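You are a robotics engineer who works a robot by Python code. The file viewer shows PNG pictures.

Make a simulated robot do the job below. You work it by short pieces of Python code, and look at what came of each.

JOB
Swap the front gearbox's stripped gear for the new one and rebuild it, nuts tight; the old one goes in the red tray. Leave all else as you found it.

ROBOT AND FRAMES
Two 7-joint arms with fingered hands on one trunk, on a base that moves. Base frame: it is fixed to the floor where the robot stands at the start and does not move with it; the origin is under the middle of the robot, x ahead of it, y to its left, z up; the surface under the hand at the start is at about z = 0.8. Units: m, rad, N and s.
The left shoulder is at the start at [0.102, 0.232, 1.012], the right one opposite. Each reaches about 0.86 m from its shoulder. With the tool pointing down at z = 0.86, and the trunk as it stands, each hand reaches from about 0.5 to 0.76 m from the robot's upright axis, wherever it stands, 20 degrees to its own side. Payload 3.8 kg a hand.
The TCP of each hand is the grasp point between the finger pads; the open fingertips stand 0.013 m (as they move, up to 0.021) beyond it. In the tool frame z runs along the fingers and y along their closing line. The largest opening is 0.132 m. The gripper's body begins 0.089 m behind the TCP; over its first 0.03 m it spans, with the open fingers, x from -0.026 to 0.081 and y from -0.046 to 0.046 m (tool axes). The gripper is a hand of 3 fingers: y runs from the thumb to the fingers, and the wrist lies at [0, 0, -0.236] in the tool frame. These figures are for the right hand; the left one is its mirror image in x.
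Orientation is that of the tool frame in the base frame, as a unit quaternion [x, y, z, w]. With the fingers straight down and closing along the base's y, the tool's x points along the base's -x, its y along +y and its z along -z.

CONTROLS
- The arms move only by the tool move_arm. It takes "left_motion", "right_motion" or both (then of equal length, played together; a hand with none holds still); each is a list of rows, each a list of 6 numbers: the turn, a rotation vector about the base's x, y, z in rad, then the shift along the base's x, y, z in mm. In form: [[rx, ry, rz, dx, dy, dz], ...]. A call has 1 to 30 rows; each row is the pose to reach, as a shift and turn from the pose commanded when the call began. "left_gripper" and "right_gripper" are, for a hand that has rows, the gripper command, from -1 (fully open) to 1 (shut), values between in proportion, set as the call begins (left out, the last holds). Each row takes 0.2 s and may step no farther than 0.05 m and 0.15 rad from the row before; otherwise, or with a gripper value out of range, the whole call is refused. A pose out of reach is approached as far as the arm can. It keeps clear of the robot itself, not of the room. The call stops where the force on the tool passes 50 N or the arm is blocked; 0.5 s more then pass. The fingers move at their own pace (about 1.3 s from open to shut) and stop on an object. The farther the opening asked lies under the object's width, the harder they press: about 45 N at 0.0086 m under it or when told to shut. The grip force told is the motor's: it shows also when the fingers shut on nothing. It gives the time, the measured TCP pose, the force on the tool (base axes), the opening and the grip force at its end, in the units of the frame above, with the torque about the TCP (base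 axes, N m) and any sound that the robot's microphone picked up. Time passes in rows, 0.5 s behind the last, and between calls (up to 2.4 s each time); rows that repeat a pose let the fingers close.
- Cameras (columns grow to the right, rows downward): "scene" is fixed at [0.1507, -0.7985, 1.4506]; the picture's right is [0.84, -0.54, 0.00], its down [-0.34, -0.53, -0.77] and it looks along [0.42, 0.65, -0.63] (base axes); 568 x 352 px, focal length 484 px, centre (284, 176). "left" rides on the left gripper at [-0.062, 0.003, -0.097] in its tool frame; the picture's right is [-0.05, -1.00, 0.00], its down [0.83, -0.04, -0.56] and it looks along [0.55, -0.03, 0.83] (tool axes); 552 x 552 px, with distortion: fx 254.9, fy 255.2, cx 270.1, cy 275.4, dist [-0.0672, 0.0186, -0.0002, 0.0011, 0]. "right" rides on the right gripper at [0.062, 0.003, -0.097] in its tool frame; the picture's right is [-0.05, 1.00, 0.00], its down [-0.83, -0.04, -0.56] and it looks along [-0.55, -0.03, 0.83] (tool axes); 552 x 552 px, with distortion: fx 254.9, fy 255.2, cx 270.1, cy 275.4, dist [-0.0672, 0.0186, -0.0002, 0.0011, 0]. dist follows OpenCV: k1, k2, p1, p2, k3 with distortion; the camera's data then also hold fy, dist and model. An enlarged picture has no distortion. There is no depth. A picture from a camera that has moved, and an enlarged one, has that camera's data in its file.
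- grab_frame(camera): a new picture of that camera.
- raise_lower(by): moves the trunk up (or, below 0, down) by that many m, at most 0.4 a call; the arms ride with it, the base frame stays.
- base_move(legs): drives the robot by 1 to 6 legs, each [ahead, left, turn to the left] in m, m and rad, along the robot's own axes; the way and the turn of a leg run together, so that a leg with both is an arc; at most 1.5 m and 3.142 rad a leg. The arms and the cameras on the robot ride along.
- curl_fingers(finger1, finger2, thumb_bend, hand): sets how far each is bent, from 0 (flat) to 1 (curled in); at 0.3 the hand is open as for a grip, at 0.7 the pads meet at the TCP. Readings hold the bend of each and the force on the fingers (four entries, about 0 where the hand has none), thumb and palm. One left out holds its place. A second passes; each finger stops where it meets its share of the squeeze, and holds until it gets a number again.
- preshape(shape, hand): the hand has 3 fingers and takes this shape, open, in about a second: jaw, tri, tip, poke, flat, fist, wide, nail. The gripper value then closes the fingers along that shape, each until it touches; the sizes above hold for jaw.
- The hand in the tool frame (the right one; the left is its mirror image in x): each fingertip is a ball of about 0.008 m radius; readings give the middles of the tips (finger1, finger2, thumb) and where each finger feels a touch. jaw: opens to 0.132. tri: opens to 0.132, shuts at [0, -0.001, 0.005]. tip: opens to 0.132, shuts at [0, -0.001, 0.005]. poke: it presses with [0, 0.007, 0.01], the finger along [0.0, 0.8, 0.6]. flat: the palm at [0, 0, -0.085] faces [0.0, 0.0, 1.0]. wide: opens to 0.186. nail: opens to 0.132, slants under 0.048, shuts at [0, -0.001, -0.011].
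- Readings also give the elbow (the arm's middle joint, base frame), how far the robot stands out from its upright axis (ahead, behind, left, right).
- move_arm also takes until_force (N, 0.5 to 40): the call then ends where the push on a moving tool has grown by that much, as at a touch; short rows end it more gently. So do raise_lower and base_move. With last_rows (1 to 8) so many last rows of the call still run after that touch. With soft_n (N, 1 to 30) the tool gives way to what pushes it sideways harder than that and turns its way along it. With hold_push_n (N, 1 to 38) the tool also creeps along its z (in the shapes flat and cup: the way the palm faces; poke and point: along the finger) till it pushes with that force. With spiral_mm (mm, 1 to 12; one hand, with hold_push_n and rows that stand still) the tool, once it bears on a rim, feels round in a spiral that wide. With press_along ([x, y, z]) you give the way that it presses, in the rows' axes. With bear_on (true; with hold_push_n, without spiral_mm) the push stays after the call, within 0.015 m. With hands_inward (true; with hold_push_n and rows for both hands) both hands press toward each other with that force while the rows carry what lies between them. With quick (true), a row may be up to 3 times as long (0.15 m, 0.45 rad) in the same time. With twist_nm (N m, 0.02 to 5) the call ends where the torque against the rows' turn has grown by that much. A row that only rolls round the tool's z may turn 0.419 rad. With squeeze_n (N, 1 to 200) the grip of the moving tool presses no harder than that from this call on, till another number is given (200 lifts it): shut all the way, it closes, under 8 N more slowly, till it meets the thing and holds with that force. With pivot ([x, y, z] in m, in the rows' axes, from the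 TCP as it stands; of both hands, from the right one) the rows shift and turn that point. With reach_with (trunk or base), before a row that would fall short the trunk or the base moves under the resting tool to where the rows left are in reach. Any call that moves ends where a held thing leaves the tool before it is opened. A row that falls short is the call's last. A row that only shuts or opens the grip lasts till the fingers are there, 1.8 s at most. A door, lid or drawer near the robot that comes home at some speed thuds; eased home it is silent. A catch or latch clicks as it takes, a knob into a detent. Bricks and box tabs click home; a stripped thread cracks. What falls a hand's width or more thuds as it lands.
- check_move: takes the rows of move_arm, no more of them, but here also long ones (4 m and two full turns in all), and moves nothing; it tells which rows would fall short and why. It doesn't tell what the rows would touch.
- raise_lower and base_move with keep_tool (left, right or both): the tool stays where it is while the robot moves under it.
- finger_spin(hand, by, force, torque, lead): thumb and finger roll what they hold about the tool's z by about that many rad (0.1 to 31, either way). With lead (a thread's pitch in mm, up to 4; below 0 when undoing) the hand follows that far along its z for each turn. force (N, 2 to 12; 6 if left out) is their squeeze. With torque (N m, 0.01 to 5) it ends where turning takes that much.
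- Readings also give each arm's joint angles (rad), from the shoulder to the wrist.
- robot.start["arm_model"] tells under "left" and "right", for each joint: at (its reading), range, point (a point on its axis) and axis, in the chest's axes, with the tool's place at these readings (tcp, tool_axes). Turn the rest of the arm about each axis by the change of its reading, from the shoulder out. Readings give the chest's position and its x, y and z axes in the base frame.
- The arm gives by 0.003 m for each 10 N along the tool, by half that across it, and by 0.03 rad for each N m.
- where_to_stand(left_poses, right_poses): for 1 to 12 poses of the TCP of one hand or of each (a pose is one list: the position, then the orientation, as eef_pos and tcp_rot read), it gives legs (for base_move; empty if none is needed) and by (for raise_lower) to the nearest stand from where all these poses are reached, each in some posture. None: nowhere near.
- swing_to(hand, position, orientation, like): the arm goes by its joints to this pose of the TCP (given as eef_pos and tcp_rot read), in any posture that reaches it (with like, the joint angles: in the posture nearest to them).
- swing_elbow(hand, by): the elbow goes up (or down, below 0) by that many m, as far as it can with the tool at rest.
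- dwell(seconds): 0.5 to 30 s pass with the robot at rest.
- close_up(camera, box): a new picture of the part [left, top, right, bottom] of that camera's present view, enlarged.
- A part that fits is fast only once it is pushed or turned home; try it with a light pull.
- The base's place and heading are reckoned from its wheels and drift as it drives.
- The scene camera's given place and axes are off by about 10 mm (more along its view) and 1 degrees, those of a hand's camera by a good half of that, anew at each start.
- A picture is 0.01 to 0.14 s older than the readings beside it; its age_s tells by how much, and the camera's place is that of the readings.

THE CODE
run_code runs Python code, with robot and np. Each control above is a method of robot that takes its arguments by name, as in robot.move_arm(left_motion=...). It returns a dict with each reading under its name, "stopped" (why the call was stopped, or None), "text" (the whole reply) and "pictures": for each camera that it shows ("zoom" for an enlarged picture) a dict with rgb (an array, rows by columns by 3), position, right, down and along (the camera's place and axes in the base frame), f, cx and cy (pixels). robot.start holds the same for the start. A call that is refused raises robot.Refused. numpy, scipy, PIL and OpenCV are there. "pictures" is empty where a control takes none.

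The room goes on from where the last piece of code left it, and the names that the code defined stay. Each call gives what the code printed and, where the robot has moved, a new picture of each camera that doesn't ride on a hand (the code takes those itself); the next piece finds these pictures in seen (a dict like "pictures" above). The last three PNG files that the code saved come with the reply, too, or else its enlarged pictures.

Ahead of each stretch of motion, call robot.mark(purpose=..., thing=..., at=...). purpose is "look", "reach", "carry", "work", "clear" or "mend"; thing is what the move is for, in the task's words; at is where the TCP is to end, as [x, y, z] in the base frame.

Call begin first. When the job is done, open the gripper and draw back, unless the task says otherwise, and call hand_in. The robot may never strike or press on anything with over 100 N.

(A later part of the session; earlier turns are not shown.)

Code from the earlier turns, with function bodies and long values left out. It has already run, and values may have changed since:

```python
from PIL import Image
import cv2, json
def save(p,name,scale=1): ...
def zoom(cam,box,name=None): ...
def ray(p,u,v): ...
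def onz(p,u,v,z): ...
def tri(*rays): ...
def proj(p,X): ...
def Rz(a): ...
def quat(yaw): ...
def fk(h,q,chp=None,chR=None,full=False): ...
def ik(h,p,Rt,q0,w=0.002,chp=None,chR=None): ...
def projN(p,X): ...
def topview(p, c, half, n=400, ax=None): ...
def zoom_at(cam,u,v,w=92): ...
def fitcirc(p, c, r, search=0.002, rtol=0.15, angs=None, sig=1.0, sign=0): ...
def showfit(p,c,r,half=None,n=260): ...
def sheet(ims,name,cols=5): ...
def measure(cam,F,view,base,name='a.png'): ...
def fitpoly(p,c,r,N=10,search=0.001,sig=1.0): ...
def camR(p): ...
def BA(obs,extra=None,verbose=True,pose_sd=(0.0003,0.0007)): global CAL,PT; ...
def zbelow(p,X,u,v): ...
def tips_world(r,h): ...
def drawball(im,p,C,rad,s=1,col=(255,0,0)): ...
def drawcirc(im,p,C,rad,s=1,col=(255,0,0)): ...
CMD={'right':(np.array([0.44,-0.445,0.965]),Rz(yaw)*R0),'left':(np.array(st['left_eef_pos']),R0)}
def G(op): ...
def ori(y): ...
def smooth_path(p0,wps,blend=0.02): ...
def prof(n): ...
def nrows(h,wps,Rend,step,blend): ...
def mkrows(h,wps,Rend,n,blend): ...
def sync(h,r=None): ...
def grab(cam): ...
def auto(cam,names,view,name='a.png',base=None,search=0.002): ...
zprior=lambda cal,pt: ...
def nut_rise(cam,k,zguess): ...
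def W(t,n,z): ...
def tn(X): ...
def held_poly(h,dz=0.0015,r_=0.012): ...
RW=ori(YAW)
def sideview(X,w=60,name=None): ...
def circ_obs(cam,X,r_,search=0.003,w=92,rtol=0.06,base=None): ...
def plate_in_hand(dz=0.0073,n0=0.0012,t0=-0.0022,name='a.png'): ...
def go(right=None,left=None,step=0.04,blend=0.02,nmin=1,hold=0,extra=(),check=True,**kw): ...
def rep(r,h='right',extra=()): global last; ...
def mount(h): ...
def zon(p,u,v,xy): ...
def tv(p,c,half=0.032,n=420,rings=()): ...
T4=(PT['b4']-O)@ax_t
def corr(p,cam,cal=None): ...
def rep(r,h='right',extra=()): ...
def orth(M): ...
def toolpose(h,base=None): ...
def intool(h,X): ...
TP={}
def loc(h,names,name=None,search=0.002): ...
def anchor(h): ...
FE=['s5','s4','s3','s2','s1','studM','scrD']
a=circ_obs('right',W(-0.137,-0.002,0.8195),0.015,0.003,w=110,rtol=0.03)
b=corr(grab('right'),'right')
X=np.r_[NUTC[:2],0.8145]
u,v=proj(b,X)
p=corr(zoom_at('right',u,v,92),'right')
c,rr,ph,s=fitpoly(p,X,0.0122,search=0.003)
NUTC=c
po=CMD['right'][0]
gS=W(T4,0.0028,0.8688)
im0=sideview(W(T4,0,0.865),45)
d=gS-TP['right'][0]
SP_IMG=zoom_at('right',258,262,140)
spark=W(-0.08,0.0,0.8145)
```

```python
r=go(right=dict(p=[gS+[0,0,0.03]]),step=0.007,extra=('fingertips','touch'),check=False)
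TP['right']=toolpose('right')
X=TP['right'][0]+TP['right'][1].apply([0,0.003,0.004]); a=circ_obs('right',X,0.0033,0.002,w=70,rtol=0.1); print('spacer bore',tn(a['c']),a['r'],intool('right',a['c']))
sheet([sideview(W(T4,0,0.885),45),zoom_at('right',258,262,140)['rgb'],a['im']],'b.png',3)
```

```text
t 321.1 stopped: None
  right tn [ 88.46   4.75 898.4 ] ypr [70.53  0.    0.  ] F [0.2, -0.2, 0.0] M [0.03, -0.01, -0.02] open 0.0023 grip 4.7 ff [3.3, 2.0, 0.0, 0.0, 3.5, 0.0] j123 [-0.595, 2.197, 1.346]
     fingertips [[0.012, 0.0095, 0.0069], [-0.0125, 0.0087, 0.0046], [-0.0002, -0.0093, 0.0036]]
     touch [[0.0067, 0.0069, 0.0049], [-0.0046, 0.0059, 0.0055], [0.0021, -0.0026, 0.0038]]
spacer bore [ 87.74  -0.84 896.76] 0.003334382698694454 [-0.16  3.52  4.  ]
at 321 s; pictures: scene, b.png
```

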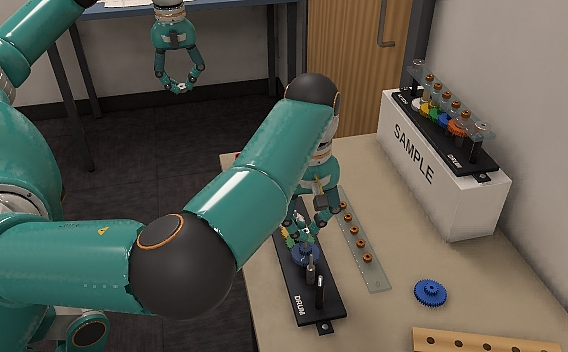

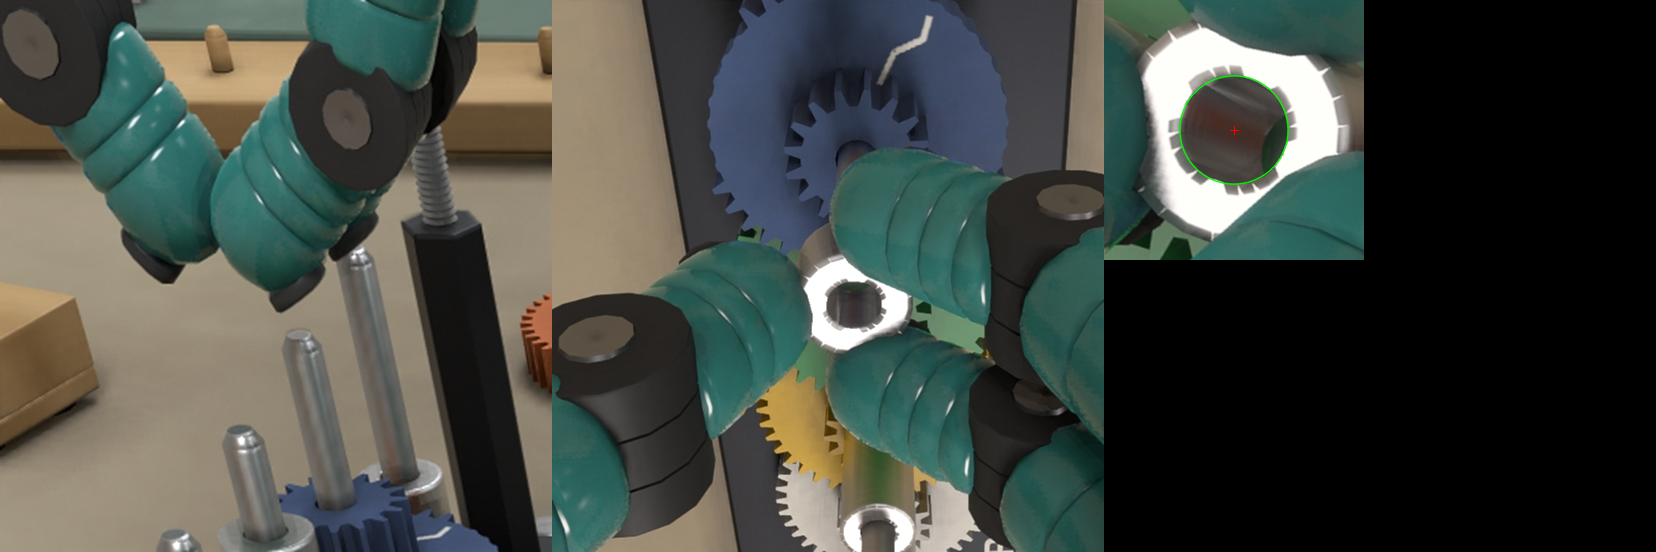

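```python
r=go(right=dict(p=[W(T4-0.005,0.003,0.915),W(-0.08,0.003,0.915),W(-0.08,0.003,0.822)]),blend=0.035,step=0.035)
r=go(right=dict(p=[W(-0.08,0.003,0.809)]),step=0.003,until_force=2.0,extra=('touch',))
psp=CMD['right'][0].copy()
loc('right',['scrD','h1','studD','s5','s4'])
X=TP['right'][0]+TP['right'][1].apply([0,0.003,0.004]); a=circ_obs('right',X,0.0033,0.002,w=70,rtol=0.1); print('spacer bore',tn(a['c']),a['r'],intool('right',a['c']))
sheet([sideview(W(-0.08,0,0.81),45),zoom_at('right',258,262,140)['rgb'],a['im']],'b.png',3)
```

```text
t 323.7 stopped: None
  right tn [-78.78   3.93 820.  ] ypr [70.46  0.28  0.2 ] F [-0.1, 0.9, 0.6] M [-0.01, 0.02, 0.0] open 0.0023 grip 4.0 ff [3.4, 2.3, 0.0, 0.1, 3.5, 0.0] j123 [-0.585, 1.836, 1.101]
t 325.3 stopped: stopped in row 5 (right hand): the force on the tool changed by as much as was asked; the commanded pose now lies on the row's line, as far along as the tool got
  right tn [-78.2    3.19 814.8 ] ypr [70.46  0.28  0.2 ] F [-0.6, -0.7, -0.5] M [0.01, 0.0, 0.0] open 0.0025 grip 4.0 ff [3.8, 2.1, 0.0, 0.0, 3.7, 0.1] j123 [-0.588, 1.84, 1.086]
     touch [[0.0065, 0.0072, 0.0058], [-0.0048, 0.006, 0.005], [0.0017, -0.0032, 0.0045]]
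right loc: tool tn [-79.35   3.06 814.75] ypr [70.87  0.17  0.04] cmd [-78.2    3.19 814.8 ] delta [-0.8 -0.5 -0.1 -1.4  2.2 -3.4] res {'scrD': 0.03, 'studD': 2.29, 's5': 0.71}
spacer bore [-79.03  -0.39 810.75] 0.0033296730544637846 [-0.36  3.44  4.  ]
at 325 s; pictures: scene, b.png
```

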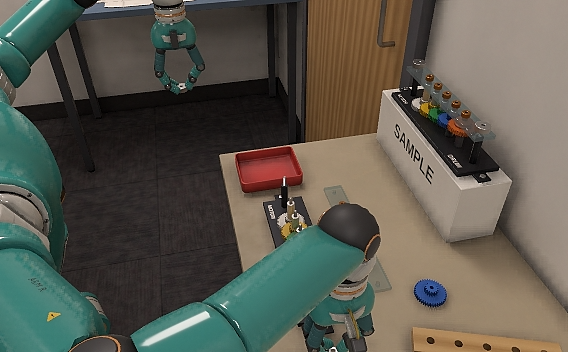

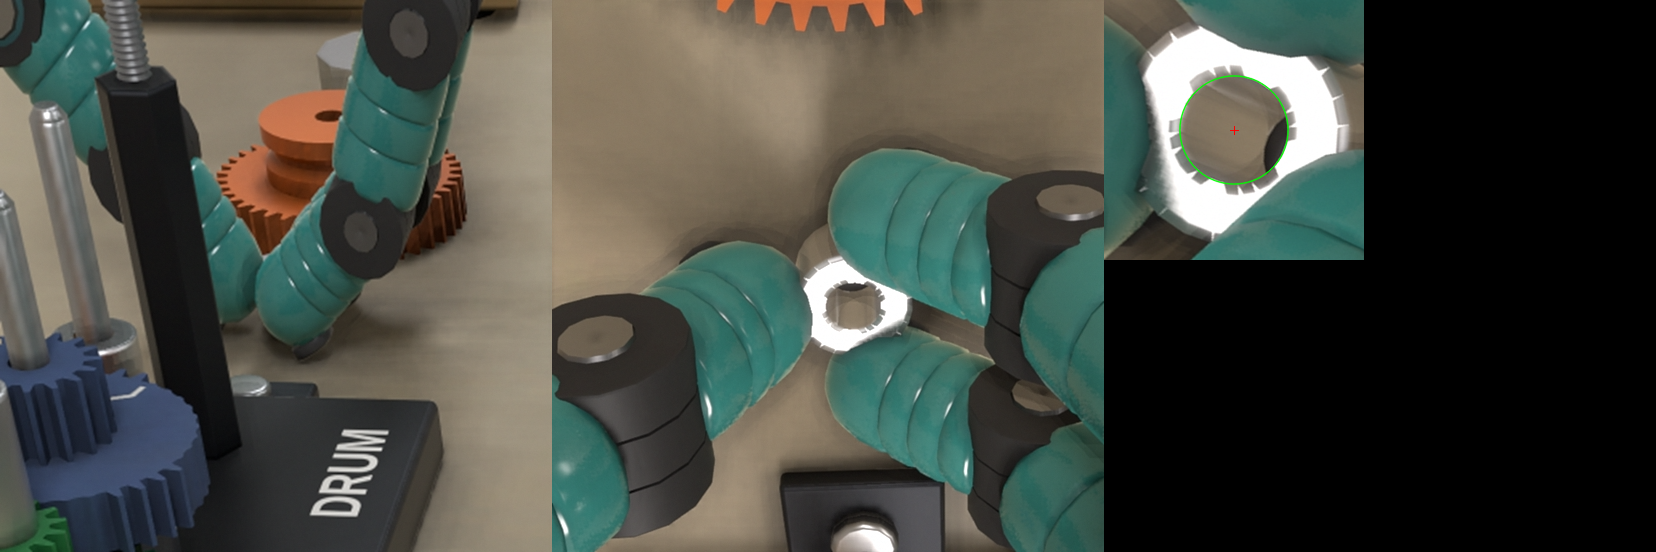

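```python
robot.mark(purpose='clear',thing='spacer on the blue gear',at=list(W(-0.08,0.003,0.94)))
r=go(right=dict(p=[psp+[0,0,0.0005]],op=0.026),check=False)
loc('right',['scrD','h1'])
a=circ_obs('right',W(-0.079,0,0.811),0.0033,0.002,w=70,rtol=0.1); print('spacer parked',tn(a['c']),a['r'],intool('right',a['c'])); SPC=a['c']; SP_TOOL=TP['right']
sheet([sideview(W(-0.08,0,0.81),45),zoom_at('right',258,262,140)['rgb'],a['im']],'b.png',3)
CH_p=np.array(last['chest position']); CH_R=np.array(last['chest axes']).T
Rt=RW.as_matrix()
qa,e,mg,el=ik('right',W(-0.08,0.003,0.94),Rt,np.array(last['right_joint angles']),w=0.0001); print(qa,e,mg,el)
for tgt in (W(T4,0.002,0.94),W(T4,0.002,0.925)):
  for seed in ([2.2,1.6,-1.3,1.8,-1.2,1.8,1.0],):
    q1,e,mg,el=ik('right',tgt,Rt,np.array(seed)); print(q1,e,mg,el)
    for s in np.linspace(0,1,9):
        pos,Rq=fk('right',qa+(q1-qa)*s); print(tn(pos),Rq[:,2])
```

```text
t 326.5 stopped: None
  right tn [-78.39   3.26 814.8 ] ypr [70.46  0.28  0.2 ] F [0.3, 0.6, 0.9] M [-0.01, 0.01, -0.02] open 0.026 grip 0.0 ff [0.3, 0.0, 0.0, 0.0, 0.1, 0.0] j123 [-0.588, 1.84, 1.086]
right loc: tool tn [-79.3    2.95 814.68] ypr [70.61  0.24  0.02] cmd [-78.2    3.19 815.3 ] delta [-0.3 -0.2  0.   0.3 -0.4  0.1] res {'scrD': 0.01}
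spacer parked [-80.75   1.06 811.  ] 0.0032354156923464785 [1.43 1.89 3.69]
[-0.316   1.8618  1.1919  1.6265 -1.2975  1.8421  0.6282] 2.3142371712135442e-08 0.16502450236591892 [ 0.1431 -0.545   1.0889]
[ 2.2513  1.6529 -1.3227  1.8442 -1.2291  1.7642  1.0762] 8.784202739129595e-06 0.24297839681162192 [ 0.245  -0.5081  1.1094]
[-80.   3. 940.] [ 0. -0. -1.]
[-73.57   3.1  929.78] [ 0.0075  0.0269 -0.9996]
[-59.49   4.91 918.77] [ 0.0097  0.0593 -0.9982]
[-37.93   7.69 909.63] [ 0.0065  0.0897 -0.9959]
[-10.69  10.25 904.67] [-0.0007  0.1101 -0.9939]
[ 19.13  11.37 905.27] [-0.0092  0.1137 -0.9935]
[ 47.74  10.31 911.77] [-0.0147  0.0964 -0.9952]
[ 71.37   7.01 923.66] [-0.0126  0.0575 -0.9983]
[ 86.91   2.   939.99] [ 0.0001  0.     -1.    ]
[ 2.2107  1.6599 -1.3181  1.8674 -1.2448  1.7294  1.0792] 7.78466207405563e-06 0.27774647393998486 [ 0.2438 -0.5102  1.105 ]
[-80.   3. 940.] [ 0. -0. -1.]
[-73.3    3.36 928.47] [ 0.0073  0.024  -0.9997]
[-59.21   5.26 916.19] [ 0.0097  0.0536 -0.9985]
[-37.86   7.98 905.65] [ 0.0071  0.0818 -0.9966]
[-10.93  10.38 899.02] [ 0.0006  0.1012 -0.9949]
[ 18.61  11.34 897.66] [-0.0072  0.1052 -0.9944]
[ 47.1   10.18 901.91] [-0.0125  0.0897 -0.9959]
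[ 70.88   6.88 911.31] [-0.011   0.0538 -0.9985]
[ 86.91   2.   924.99] [ 0.0001  0.     -1.    ]
at 327 s; pictures: scene, b.png
```

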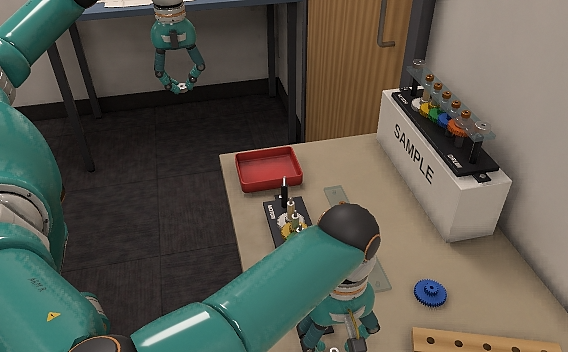

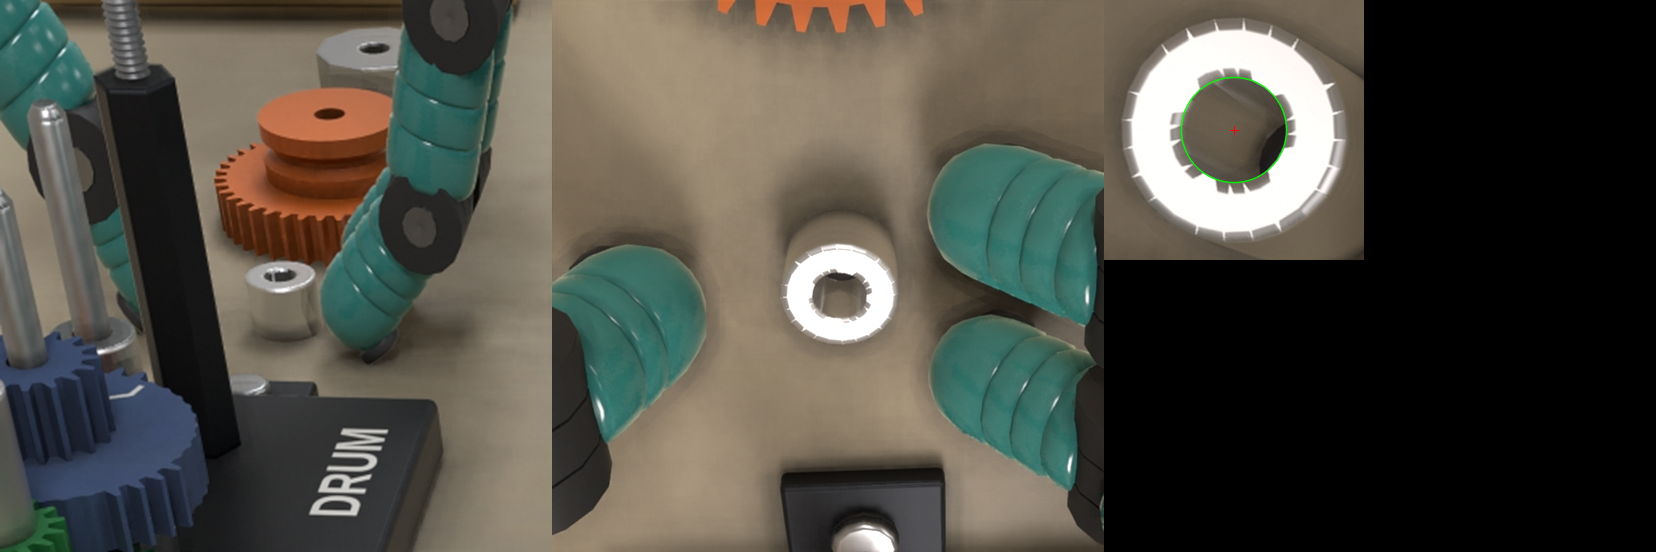

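```python
anchor('right')
r=go(right=dict(p=[W(-0.08,0.003,0.88),W(-0.07,0.003,0.958)],R=RW,op=0.028),step=0.04)
tgt=W(T4,0.002,0.955)
q1,e,mg,el=ik('right',tgt,Rt,np.array([2.2,1.6,-1.3,1.8,-1.2,1.8,1.0])); qa=np.array(last['right_joint angles'])
zs_=[fk('right',qa+(q1-qa)*s)[0][2] for s in np.linspace(0,1,15)]; print(q1,mg,min(zs_))
assert min(zs_)>0.912
gB=W(T4,0.002,0.8595)
robot.mark(purpose='reach',thing='stripped blue gear',at=list(gB))
r=rep(robot.swing_to(hand='right',position=list(tgt),orientation=list(RW.as_quat()),like=list(q1)),'right',('joint angles',))
CMD['right']=(tgt,RW)
loc('right',FE+['studD'])
save(grab('right'),'r.png',1)
```

```text
t 327.9 stopped: None
  right tn [-67.73   4.56 959.6 ] ypr [70.21 -0.03 -0.16] F [-0.2, 0.3, -0.4] M [-0.02, -0.01, 0.01] open 0.0276 grip 0.1 ff [0.1, 0.0, 0.1, 0.0, 0.1, 0.1] j123 [-0.356, 1.908, 1.272]
[ 2.2923  1.6442 -1.3282  1.8189 -1.2144  1.7988  1.073 ] 0.20837604463398107 0.9214383367525498
t 333.8 stopped: None
  right tn [ 85.79   2.62 955.  ] ypr [70.21  0.13 -0.19] F [-0.1, 0.1, 0.9] M [-0.02, -0.01, 0.04] open 0.0276 grip 0.1 ff [0.0, 0.0, 0.1, 0.1, 0.0, 0.1] j123 [2.264, 1.641, -1.299]
     joint angles [2.264, 1.641, -1.299, 1.817, -1.222, 1.806, 1.077]
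right loc: tool tn [ 85.6    1.18 955.9 ] ypr [70.28  0.21 -0.03] cmd [ 86.91   2.   955.  ] delta [ 1.   0.6 -0.5  0.8 -0.5  0.5] res {'s5': 0.22, 's4': 0.06, 's3': 0.0, 's2': 0.04, 's1': 0.17, 'studM': 0.16, 'scrD': 0.08, 'studD': 0.33}
at 334 s; pictures: scene, r.png
```

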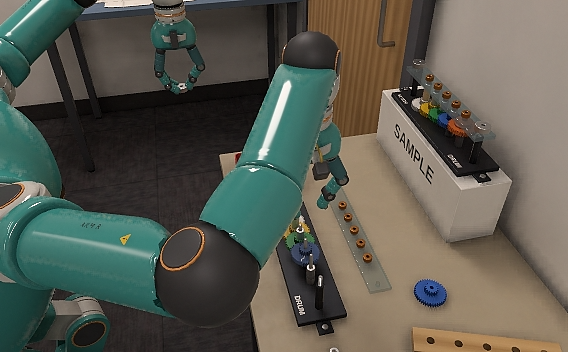

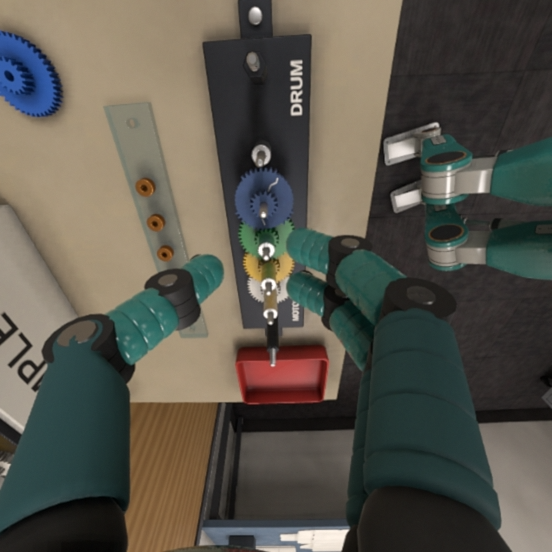

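```python
b=corr(grab('right'),'right'); s_=corr(grab('scene'),'scene')
for a1,a2 in (((237,359),(240,181)),((328,357),(240,181)),((237,359),(303,170)),((243,402),(292,146)),((322,401),(236,153))):
    X,e=tri(ray(b,*a1),ray(s_,*a2)); print(tn(X),round(e[0]*1000,1))
anchor('right')
gB=W(T4,0.002,0.8603)
r=go(right=dict(p=[W(T4,0.002,0.90),gB+[0,0,0.002]],R=RW,op=0.026),step=0.025)
loc('right',FE)
sheet([sideview(W(T4,0,0.855),45),zoom_at('right',258,262,200)['rgb']],'b.png',3)
```

```text
[-739.74 -174.16 1673.52] 17.5
[327.89 -75.9  818.32] 4.2
[322.24  55.98 824.13] 6.8
[422.34  57.   824.74] 0.6
[415.76 -71.07 831.08] 1.0
t 335.3 stopped: None
  right tn [ 88.47   2.09 862.5 ] ypr [70.21  0.16 -0.03] F [0.6, -0.3, -0.1] M [-0.03, 0.02, -0.01] open 0.0261 grip 0.0 ff [0.0, 0.0, 0.0, 0.1, 0.0, 0.0] j123 [2.075, 1.667, -1.347]
right loc: tool tn [ 87.84   0.54 862.84] ypr [70.39  0.29 -0.13] cmd [ 86.91   2.   862.3 ] delta [-0.   0.9 -0.8  0.3  0.4 -2.1] res {'s5': 0.19, 's4': 0.08, 's3': 0.24, 's2': 0.37, 's1': 0.22, 'studM': 1.47}
at 335 s; pictures: scene, b.png
```

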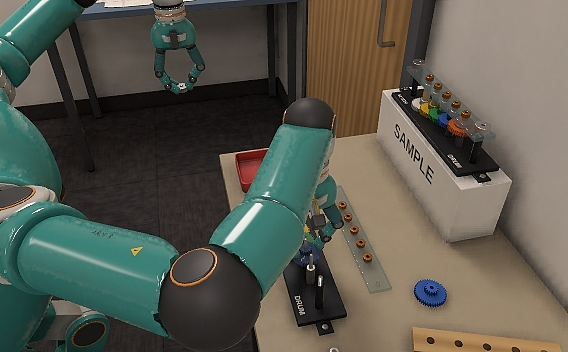

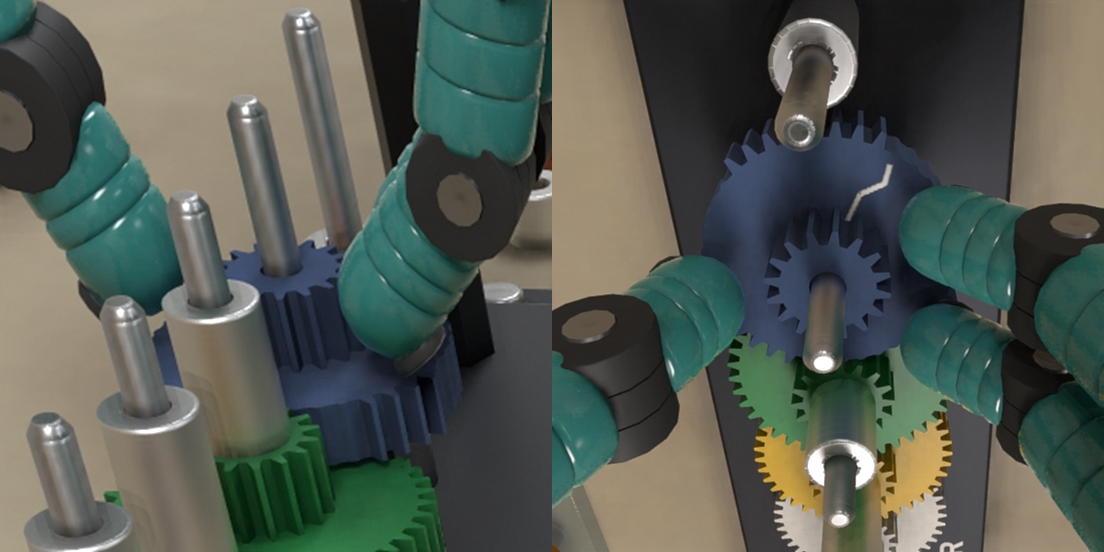

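```python
anchor('right')
gB=W(T4,0.0018,0.8602)
r=go(right=dict(p=[gB],R=RW),step=0.002,until_force=2,extra=('touch',),check=False)
pb=CMD['right'][0].copy()
r=go(right=dict(p=[pb],op=0.0),squeeze_n=9,extra=('fingertips','touch'),check=False,hold=1)
loc('right',FE); B_GRIP=TP['right']; B_IMG=zoom_at('right',258,262,200)
sheet([sideview(W(T4,0,0.855),45),B_IMG['rgb']],'b.png',3)
```

```text
t 336.6 stopped: stopped in row 2 (right hand): the force on the tool changed by as much as was asked; the commanded pose now lies on the row's line, as far along as the tool got
  right tn [ 87.48   3.5  859.1 ] ypr [70.21 -0.41 -0.01] F [-0.1, -0.3, 0.8] M [0.0, 0.02, 0.01] open 0.0261 grip 0.1 ff [0.2, 0.3, 0.0, 0.1, 0.0, 0.0] j123 [2.066, 1.672, -1.347]
     touch [None, [-0.0072, 0.0207, 0.0155], None]
t 337.7 stopped: None
  right tn [ 87.61   2.07 859.3 ] ypr [70.21 -0.41 -0.01] F [0.4, 1.2, 0.5] M [0.02, 0.01, 0.02] open 0.0124 grip 6.6 ff [1.7, 3.8, 0.0, 0.1, 3.1, 0.0] j123 [2.065, 1.674, -1.347]
     fingertips [[0.0119, 0.0131, 0.0045], [-0.0119, 0.0127, 0.0052], [-0.0001, -0.014, 0.0032]]
     touch [[0.0075, 0.0078, 0.0047], [-0.0078, 0.0105, 0.0093], [-0.0007, -0.0067, 0.0044]]
right loc: tool tn [ 86.4    1.82 859.93] ypr [70.33 -0.39 -0.13] cmd [ 87.48   3.5  859.1 ] delta [-0.8  0.2  1.  -0.  -1.4  1.4] res {'s5': 0.1, 's4': 0.01, 's3': 0.22, 's2': 0.06, 's1': 0.04, 'studM': 0.03}
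at 338 s; pictures: scene, b.png
```

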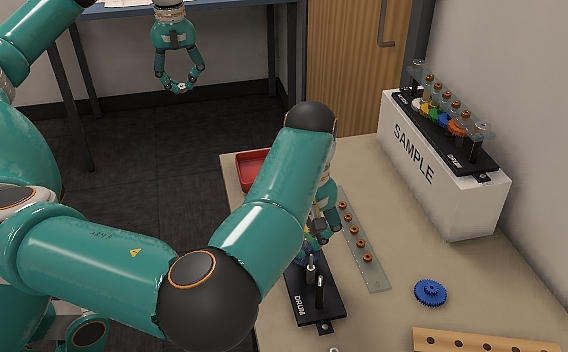

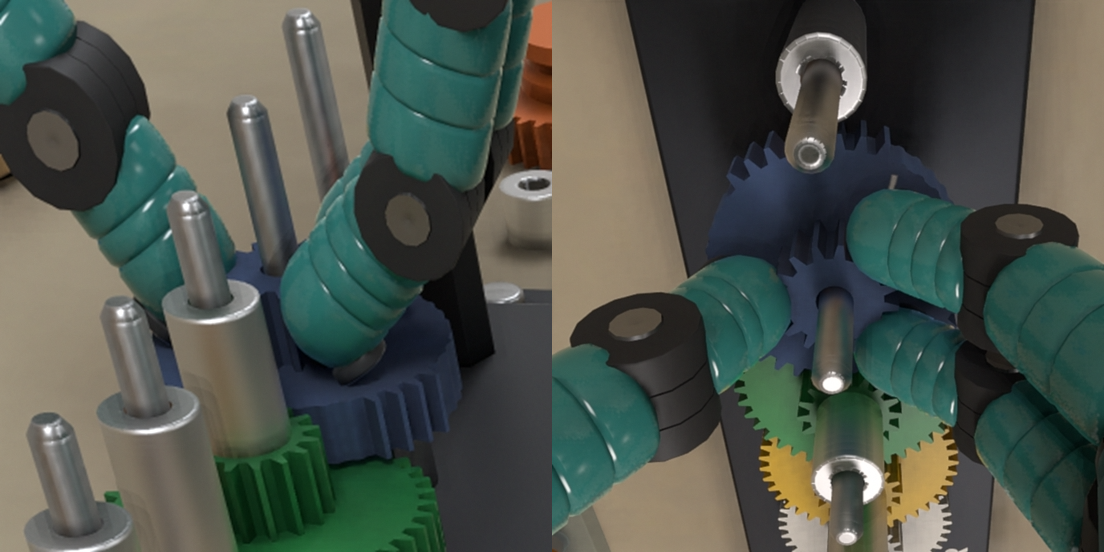

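```python
anchor('right'); pb=CMD['right'][0].copy()
traypos=W(0.372,-0.005,0.826)
robot.mark(purpose='carry',thing='stripped blue gear',at=list(traypos))
r=go(right=dict(p=[W(T4,0.0018,0.915)],R=RW),step=0.006,until_force=6,extra=('fingertips','touch'))
loc('right',['s3','s2','s1','studM','studD','scrD'])
X=TP['right'][0]+TP['right'][1].apply([0,0.0018,0.0045]); a=circ_obs('right',X,0.0032,0.002,w=70,rtol=0.1); print('gear bore',tn(a['c']),a['r'],intool('right',a['c']))
sheet([sideview(W(T4,0,0.885),60),zoom_at('right',258,262,200)['rgb'],a['im']],'b.png',3)
```

```text
t 340.3 stopped: stopped in row 11 (right hand): the held thing left the tool; the commanded pose is now the measured one
  right tn [ 87.25   3.16 897.9 ] ypr [70.62 -0.77  0.3 ] F [0.5, -1.5, 0.6] M [0.04, -0.04, 0.0] open 0.0047 grip 9.3 ff [0.0, 0.0, 0.0, 0.0, 0.0, 0.0] j123 [2.117, 1.665, -1.292]
     fingertips [[0.011, 0.0049, 0.003], [-0.0125, 0.0053, 0.0031], [0.0, -0.0045, 0.0004]]
     touch None
right loc: tool tn [ 86.49   2.74 900.21] ypr [70.54 -0.73  0.18] cmd [ 87.25   3.16 897.9 ] delta [-0.   0.4 -0.5 -1.5 -0.8  0.6] res {'s2': 0.25, 's1': 0.08, 'studM': 0.07, 'studD': 0.04}
gear bore [ 87.94  -2.15 895.72] 0.002964629728876837 [-1.41  4.88  4.53]
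at 340 s; pictures: scene, b.png
```

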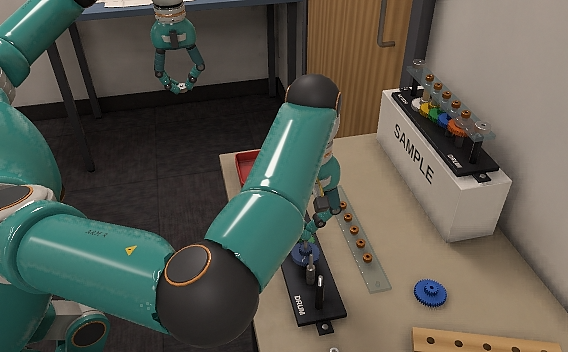

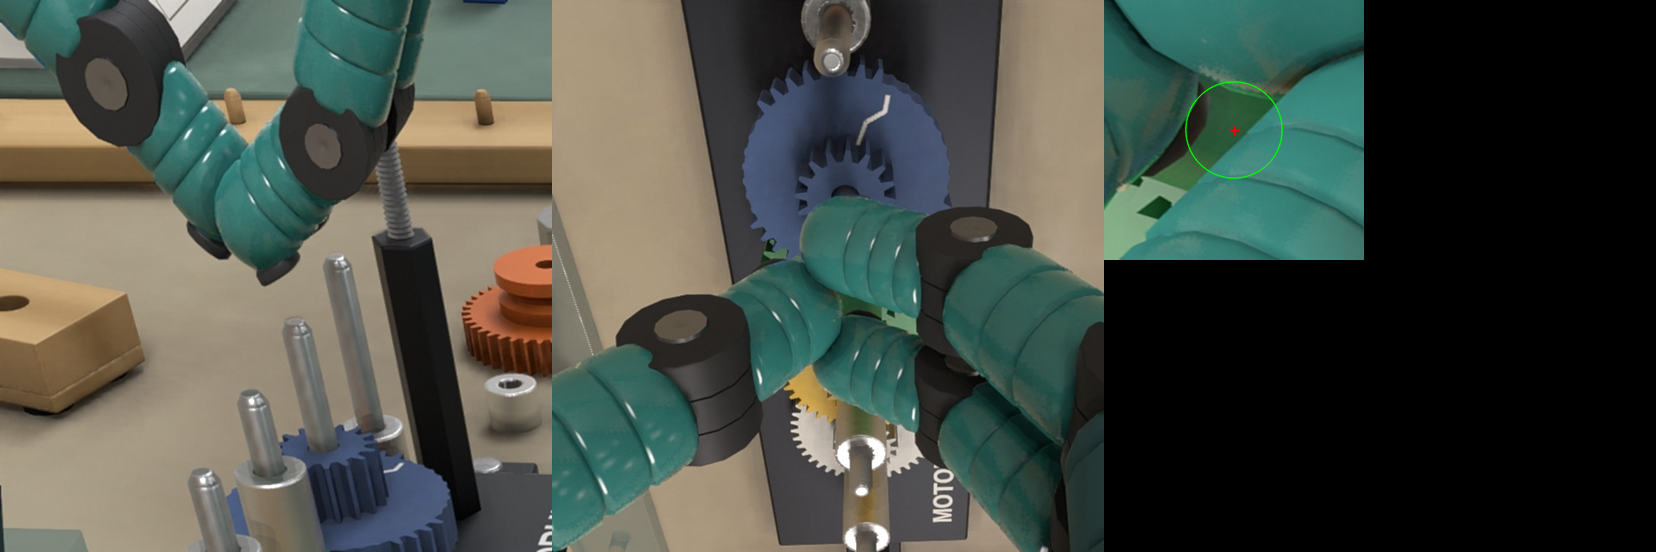

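```python
robot.mark(purpose='mend',thing='stripped blue gear',at=list(W(T4,0.001,0.85)))
r=rep(robot.preshape(shape='nail',hand='right'),'right',('fingertips','bend'))
loc('right',FE+['studD']); anchor('right')
r=go(right=dict(p=[W(T4,0.001,0.89)],R=RW,op=0.032),step=0.004,extra=('fingertips','bend'),check=False)
loc('right',FE+['studD'])
sheet([sideview(W(T4,0,0.885),70),zoom_at('right',258,280,240)['rgb']],'b.png',3)
```

```text
t 341.2 stopped: None
  right tn [ 87.16   3.19 897.7 ] ypr [70.62 -0.77  0.3 ] F [0.0, 0.2, 0.0] M [-0.02, -0.02, 0.01] open 0.1317 grip 0.1 ff [0.1, 0.0, 0.0, 0.1, 0.0, 0.0] j123 [2.117, 1.667, -1.292]
     fingertips [[0.0118, 0.0714, 0.0073], [-0.0115, 0.0697, 0.0061], [0.0002, -0.0724, 0.0062]]
     bend [0.32, 0.32, 0.31]
right loc: tool tn [ 86.34   3.   899.95] ypr [70.55 -0.71  0.19] cmd [ 87.25   3.16 897.9 ] delta [-0.2  0.2 -0.5 -2.  -0.9 -0. ] res {'s5': 0.28, 's4': 0.01, 's3': 0.07, 's2': 0.23, 's1': 0.09, 'studM': 0.07, 'studD': 0.17}
t 342.5 stopped: None
  right tn [ 86.39   2.51 886.5 ] ypr [70.62  0.34  0.52] F [-0.2, -0.3, 0.3] M [0.03, -0.01, -0.01] open 0.069 grip 0.1 ff [0.1, 0.1, 0.0, 0.0, 0.1, 0.0] j123 [2.098, 1.658, -1.3]
     fingertips [[0.0115, 0.0351, -0.0062], [-0.0122, 0.0323, -0.0068], [0.0003, -0.0482, 0.0042]]
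     bend [0.56, 0.58, 0.46]
right loc: tool tn [ 86.54   1.34 888.33] ypr [70.58  0.35  0.48] cmd [ 86.91   1.   890.  ] delta [ 0.   0.4  0.3 -0.5 -1.6  1.2] res {'s5': 0.23, 's4': 0.05, 's3': 0.06, 's2': 0.25, 's1': 0.09, 'studM': 0.07, 'studD': 0.21}
at 343 s; pictures: scene, b.png
```

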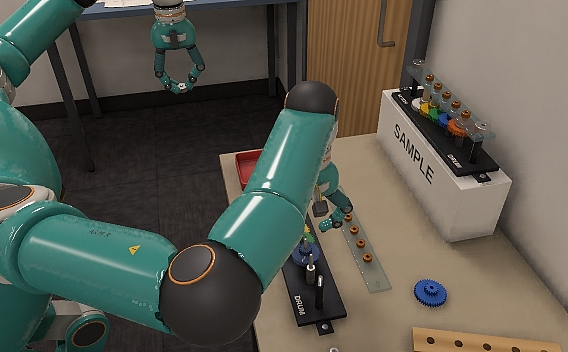

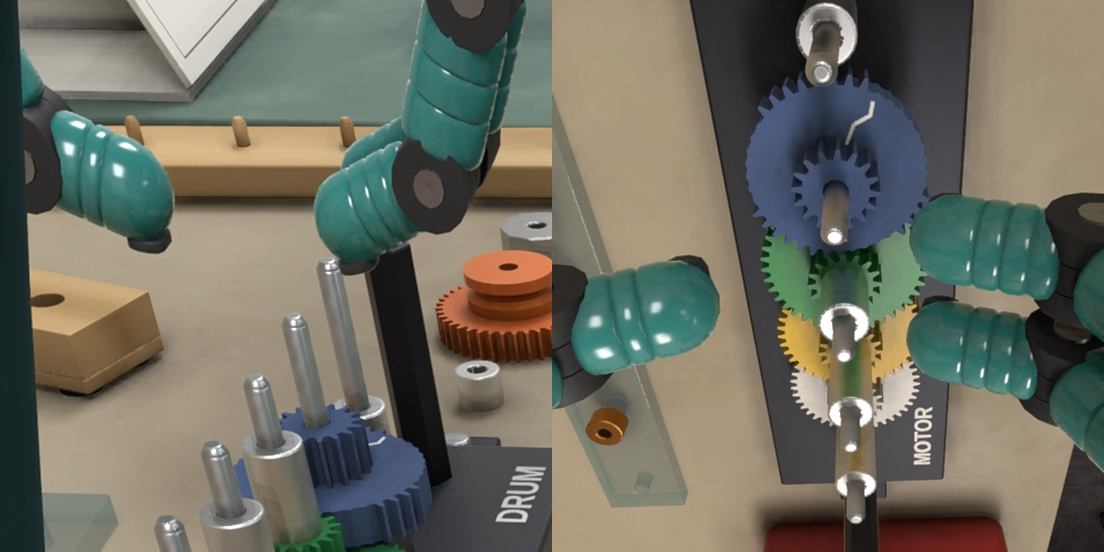

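```python
def anchor(h,rot=False):
    CMD[h]=(TP[h][0].copy(),TP[h][1] if rot else CMD[h][1])
anchor('right')
r=go(right=dict(p=[W(T4,0.0015,0.853)],op=0.026),step=0.012,extra=('fingertips','bend'),check=False)
loc('right',FE+['studD'])
sheet([sideview(W(T4,0,0.855),50),zoom_at('right',258,280,200)['rgb']],'b.png',3)
```

```text
t 344.4 stopped: None
  right tn [ 87.91   2.61 853.5 ] ypr [70.62  0.34  0.52] F [0.8, -1.2, 0.3] M [0.0, -0.02, -0.01] open 0.0252 grip 0.1 ff [0.0, 0.0, 0.1, 0.0, 0.0, 0.0] j123 [2.028, 1.66, -1.321]
     fingertips [[0.0118, 0.0205, -0.0106], [-0.0117, 0.0209, -0.0106], [0.0006, -0.022, -0.0126]]
     bend [0.68, 0.68, 0.52]
right loc: tool tn [ 87.19   1.33 853.41] ypr [70.61  0.27  0.5 ] cmd [ 86.91   1.5  853.  ] delta [ 0.5  0.  -0.1 -0.2  1.1 -1.2] res {'s5': 0.06, 's4': 0.02, 's3': 0.24, 's2': 0.07, 's1': 0.04, 'studM': 0.02}
at 344 s; pictures: scene, b.png
```

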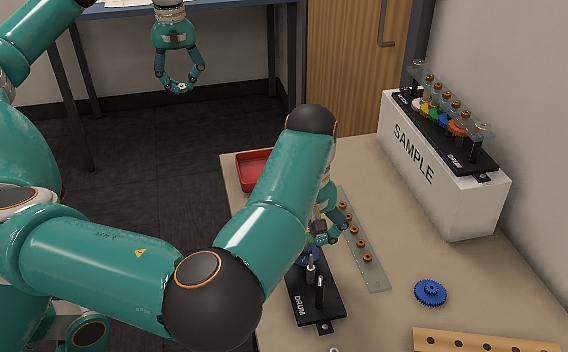

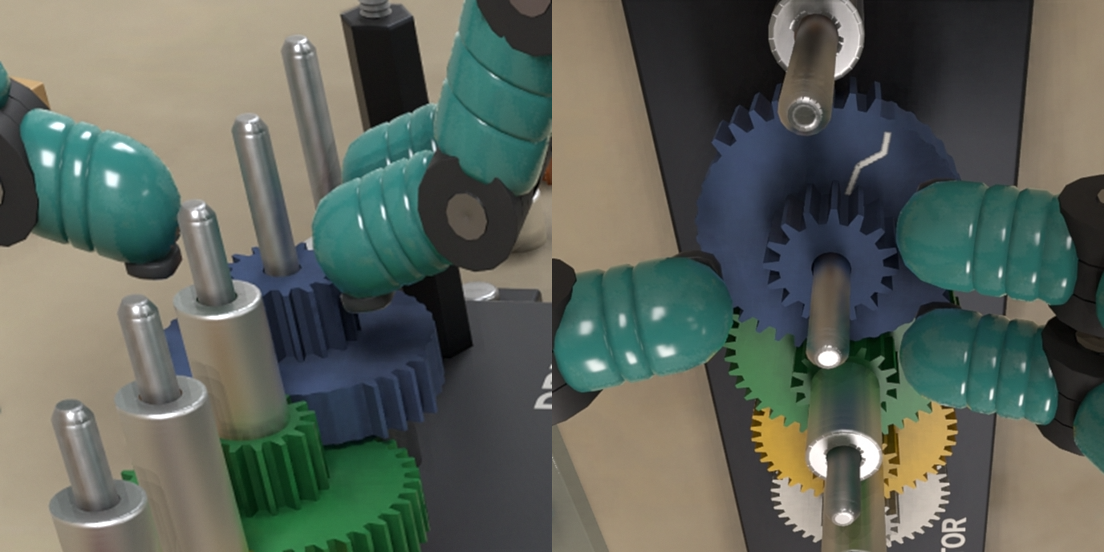

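```python
r=go(right=dict(p=[W(T4,0.0015,0.840)]),step=0.003,until_force=2,extra=('touch',),check=False)
im0=sideview(W(T4,0,0.853),50)
pb=CMD['right'][0].copy()
r=go(right=dict(p=[pb],op=0.0),squeeze_n=6,hold_push_n=2,extra=('fingertips','touch'),check=False,hold=2)
loc('right',FE); B_GRIP=TP['right']; B_IMG=zoom_at('right',258,280,200)
sheet([im0,sideview(W(T4,0,0.853),50),B_IMG['rgb']],'b.png',3)
```

```text
t 346.5 stopped: stopped in row 7 (right hand): the force on the tool changed by as much as was asked; the commanded pose now lies on the row's line, as far along as the tool got
  right tn [ 88.74   1.36 841.3 ] ypr [70.62  0.34  0.52] F [0.1, 0.3, -0.2] M [-0.02, 0.0, -0.01] open 0.0264 grip 0.0 ff [0.1, 0.0, 0.1, 0.0, 0.2, 0.0] j123 [2.005, 1.656, -1.326]
     touch None
t 348.0 stopped: None
  right tn [ 87.73   1.82 841.4 ] ypr [70.62  0.34  0.52] F [-1.1, 1.0, 2.2] M [-0.03, 0.03, -0.02] open 0.0103 grip 6.8 ff [4.4, 3.0, 0.1, 0.1, 4.9, 0.0] j123 [2.004, 1.656, -1.326]
     fingertips [[0.0116, 0.0124, -0.0106], [-0.0123, 0.0105, -0.011], [-0.0001, -0.0143, -0.0129]]
     touch [[0.008, 0.0093, -0.005], [-0.0068, 0.0061, -0.0067], [-0.0005, -0.0088, -0.0105]]
right loc: tool tn [ 87.88   0.43 842.37] ypr [70.59  0.28  0.48] cmd [ 87.73   1.82 841.4 ] delta [-0.1  0.   1.  -0.4 -0.3  0.3] res {'s5': 0.04, 's4': 0.05, 's3': 0.08, 's2': 0.29, 's1': 0.04, 'studM': 0.06}
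at 348 s; pictures: scene, b.png
```

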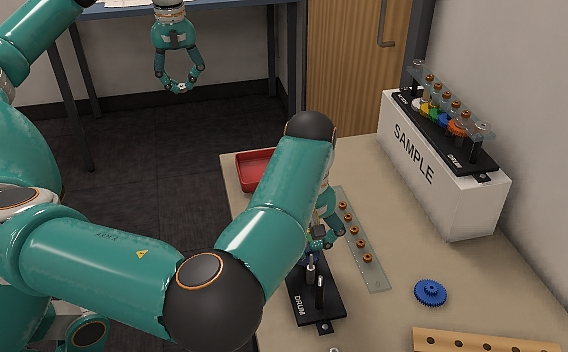

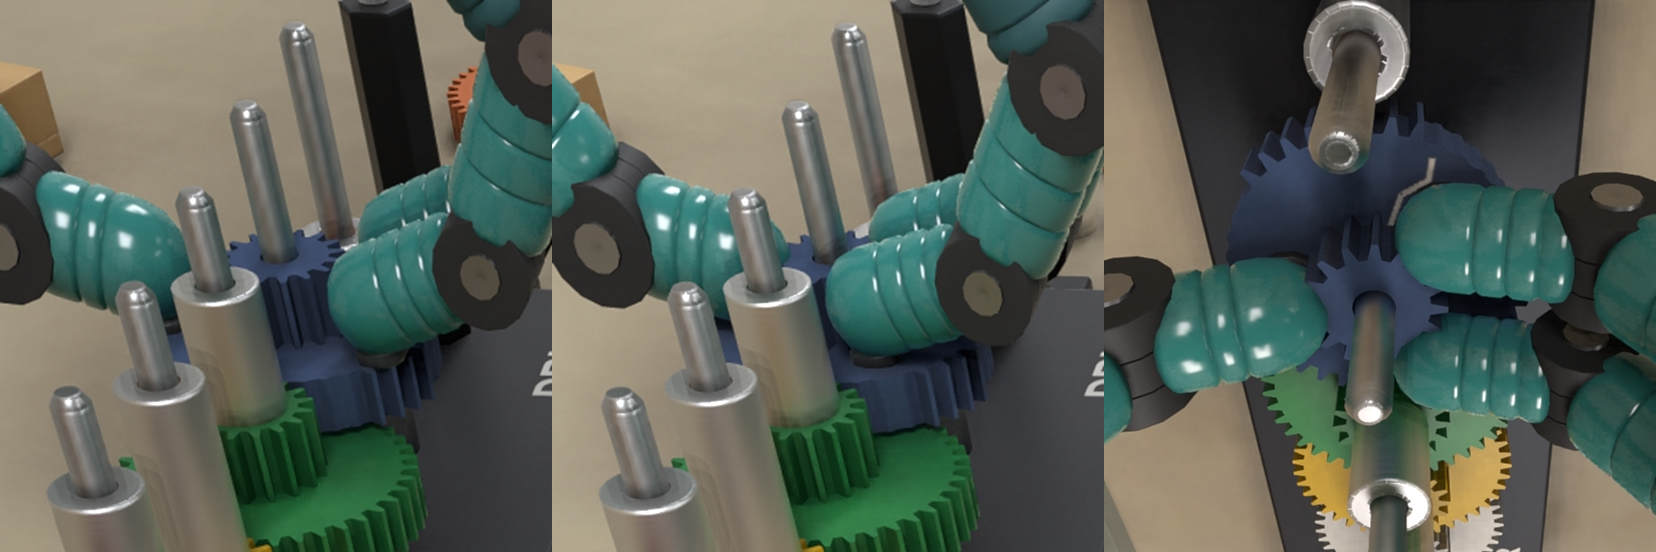

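```python
anchor('right'); pb=CMD['right'][0].copy()
traypos=W(0.370,-0.008,0.81)
robot.mark(purpose='carry',thing='stripped blue gear',at=list(traypos))
r=go(right=dict(p=[pb+[0,0,0.056]]),step=0.007,until_force=6,extra=('fingertips','touch'))
loc('right',['s3','s2','s1','studM','studD','scrD'])
X=TP['right'][0]+TP['right'][1].apply([0,0.0,-0.013]); a=circ_obs('right',X,0.0032,0.003,w=70,rtol=0.1); print('gear bore',tn(a['c']),a['r'],intool('right',a['c']))
B_HELD=zoom_at('right',258,280,200)
sheet([sideview(W(T4,0,0.89),60),B_HELD['rgb'],a['im']],'b.png',3)
```

```text
t 350.9 stopped: None
  right tn [ 88.19   2.51 897.5 ] ypr [70.62  0.24  0.45] F [0.2, -0.2, -0.2] M [0.01, 0.01, -0.02] open 0.0089 grip 5.9 ff [3.7, 2.7, 0.1, 0.0, 5.6, 0.0] j123 [2.086, 1.653, -1.253]
     fingertips [[0.0119, 0.0126, -0.0113], [-0.0123, 0.0105, -0.011], [-0.0005, -0.015, -0.0112]]
     touch [[0.0065, 0.0072, -0.0053], [-0.0073, 0.0045, -0.0063], [-0.0001, -0.0095, -0.0115]]
right loc: tool tn [ 87.57   0.57 898.15] ypr [70.56  0.18  0.51] cmd [ 87.88   0.43 898.37] delta [ 0.4  0.1 -0.8 -2.9  0.2  0.4] res {'s3': 2.1, 's2': 0.35, 's1': 0.04, 'studM': 0.02, 'studD': 0.01}
gear bore [ 87.51   0.61 911.15] 0.0033012131043594706 [  0.11   0.08 -13.  ]
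at 351 s; pictures: scene, b.png
```

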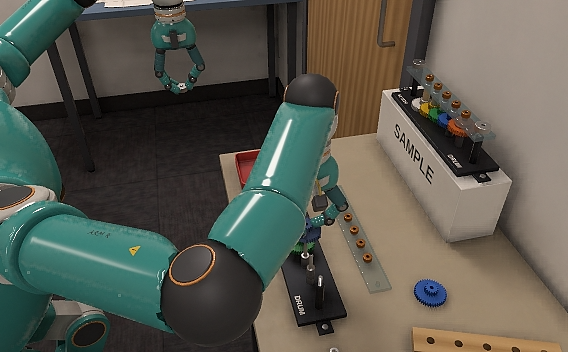

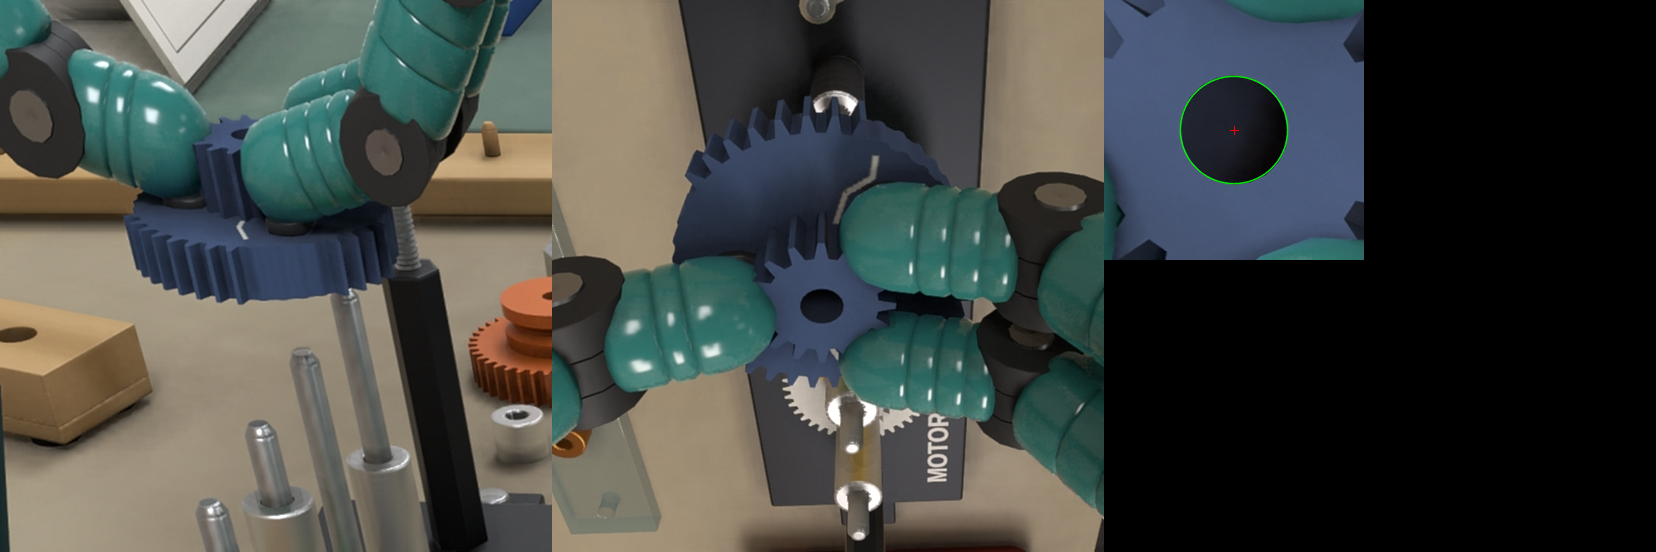

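```python
r=go(right=dict(p=[W(T4+0.01,0,0.912),W(0.33,-0.008,0.912),W(0.372,-0.008,0.86)]),blend=0.035,step=0.04,extra=('touch',))
TP['right']=toolpose('right'); print(tn(TP['right'][0]))
pr=grab('right'); save(pr,'r.png',2)
s_=corr(zoom('scene',[225,135,315,195]),'scene'); im=cv2.resize(s_['rgb'],None,fx=2,fy=2); Image.fromarray(im).save('z2.png')
Image.fromarray(sideview(W(0.372,-0.008,0.84),160)).save('z1.png')
```

```text
t 353.5 stopped: None
  right tn [373.84  -3.65 857.5 ] ypr [70.46  0.25  0.04] F [-0.6, -0.3, -0.3] M [0.04, -0.02, -0.01] open 0.0089 grip 6.4 ff [3.6, 2.5, 0.0, 0.0, 5.4, 0.1] j123 [2.218, 0.836, -1.347]
     touch [[0.0067, 0.0073, -0.0057], [-0.0068, 0.0047, -0.0064], [-0.0003, -0.0088, -0.0109]]
[372.57  -5.36 857.78]
at 354 s; pictures: scene, r.png, z2.png, z1.png
```

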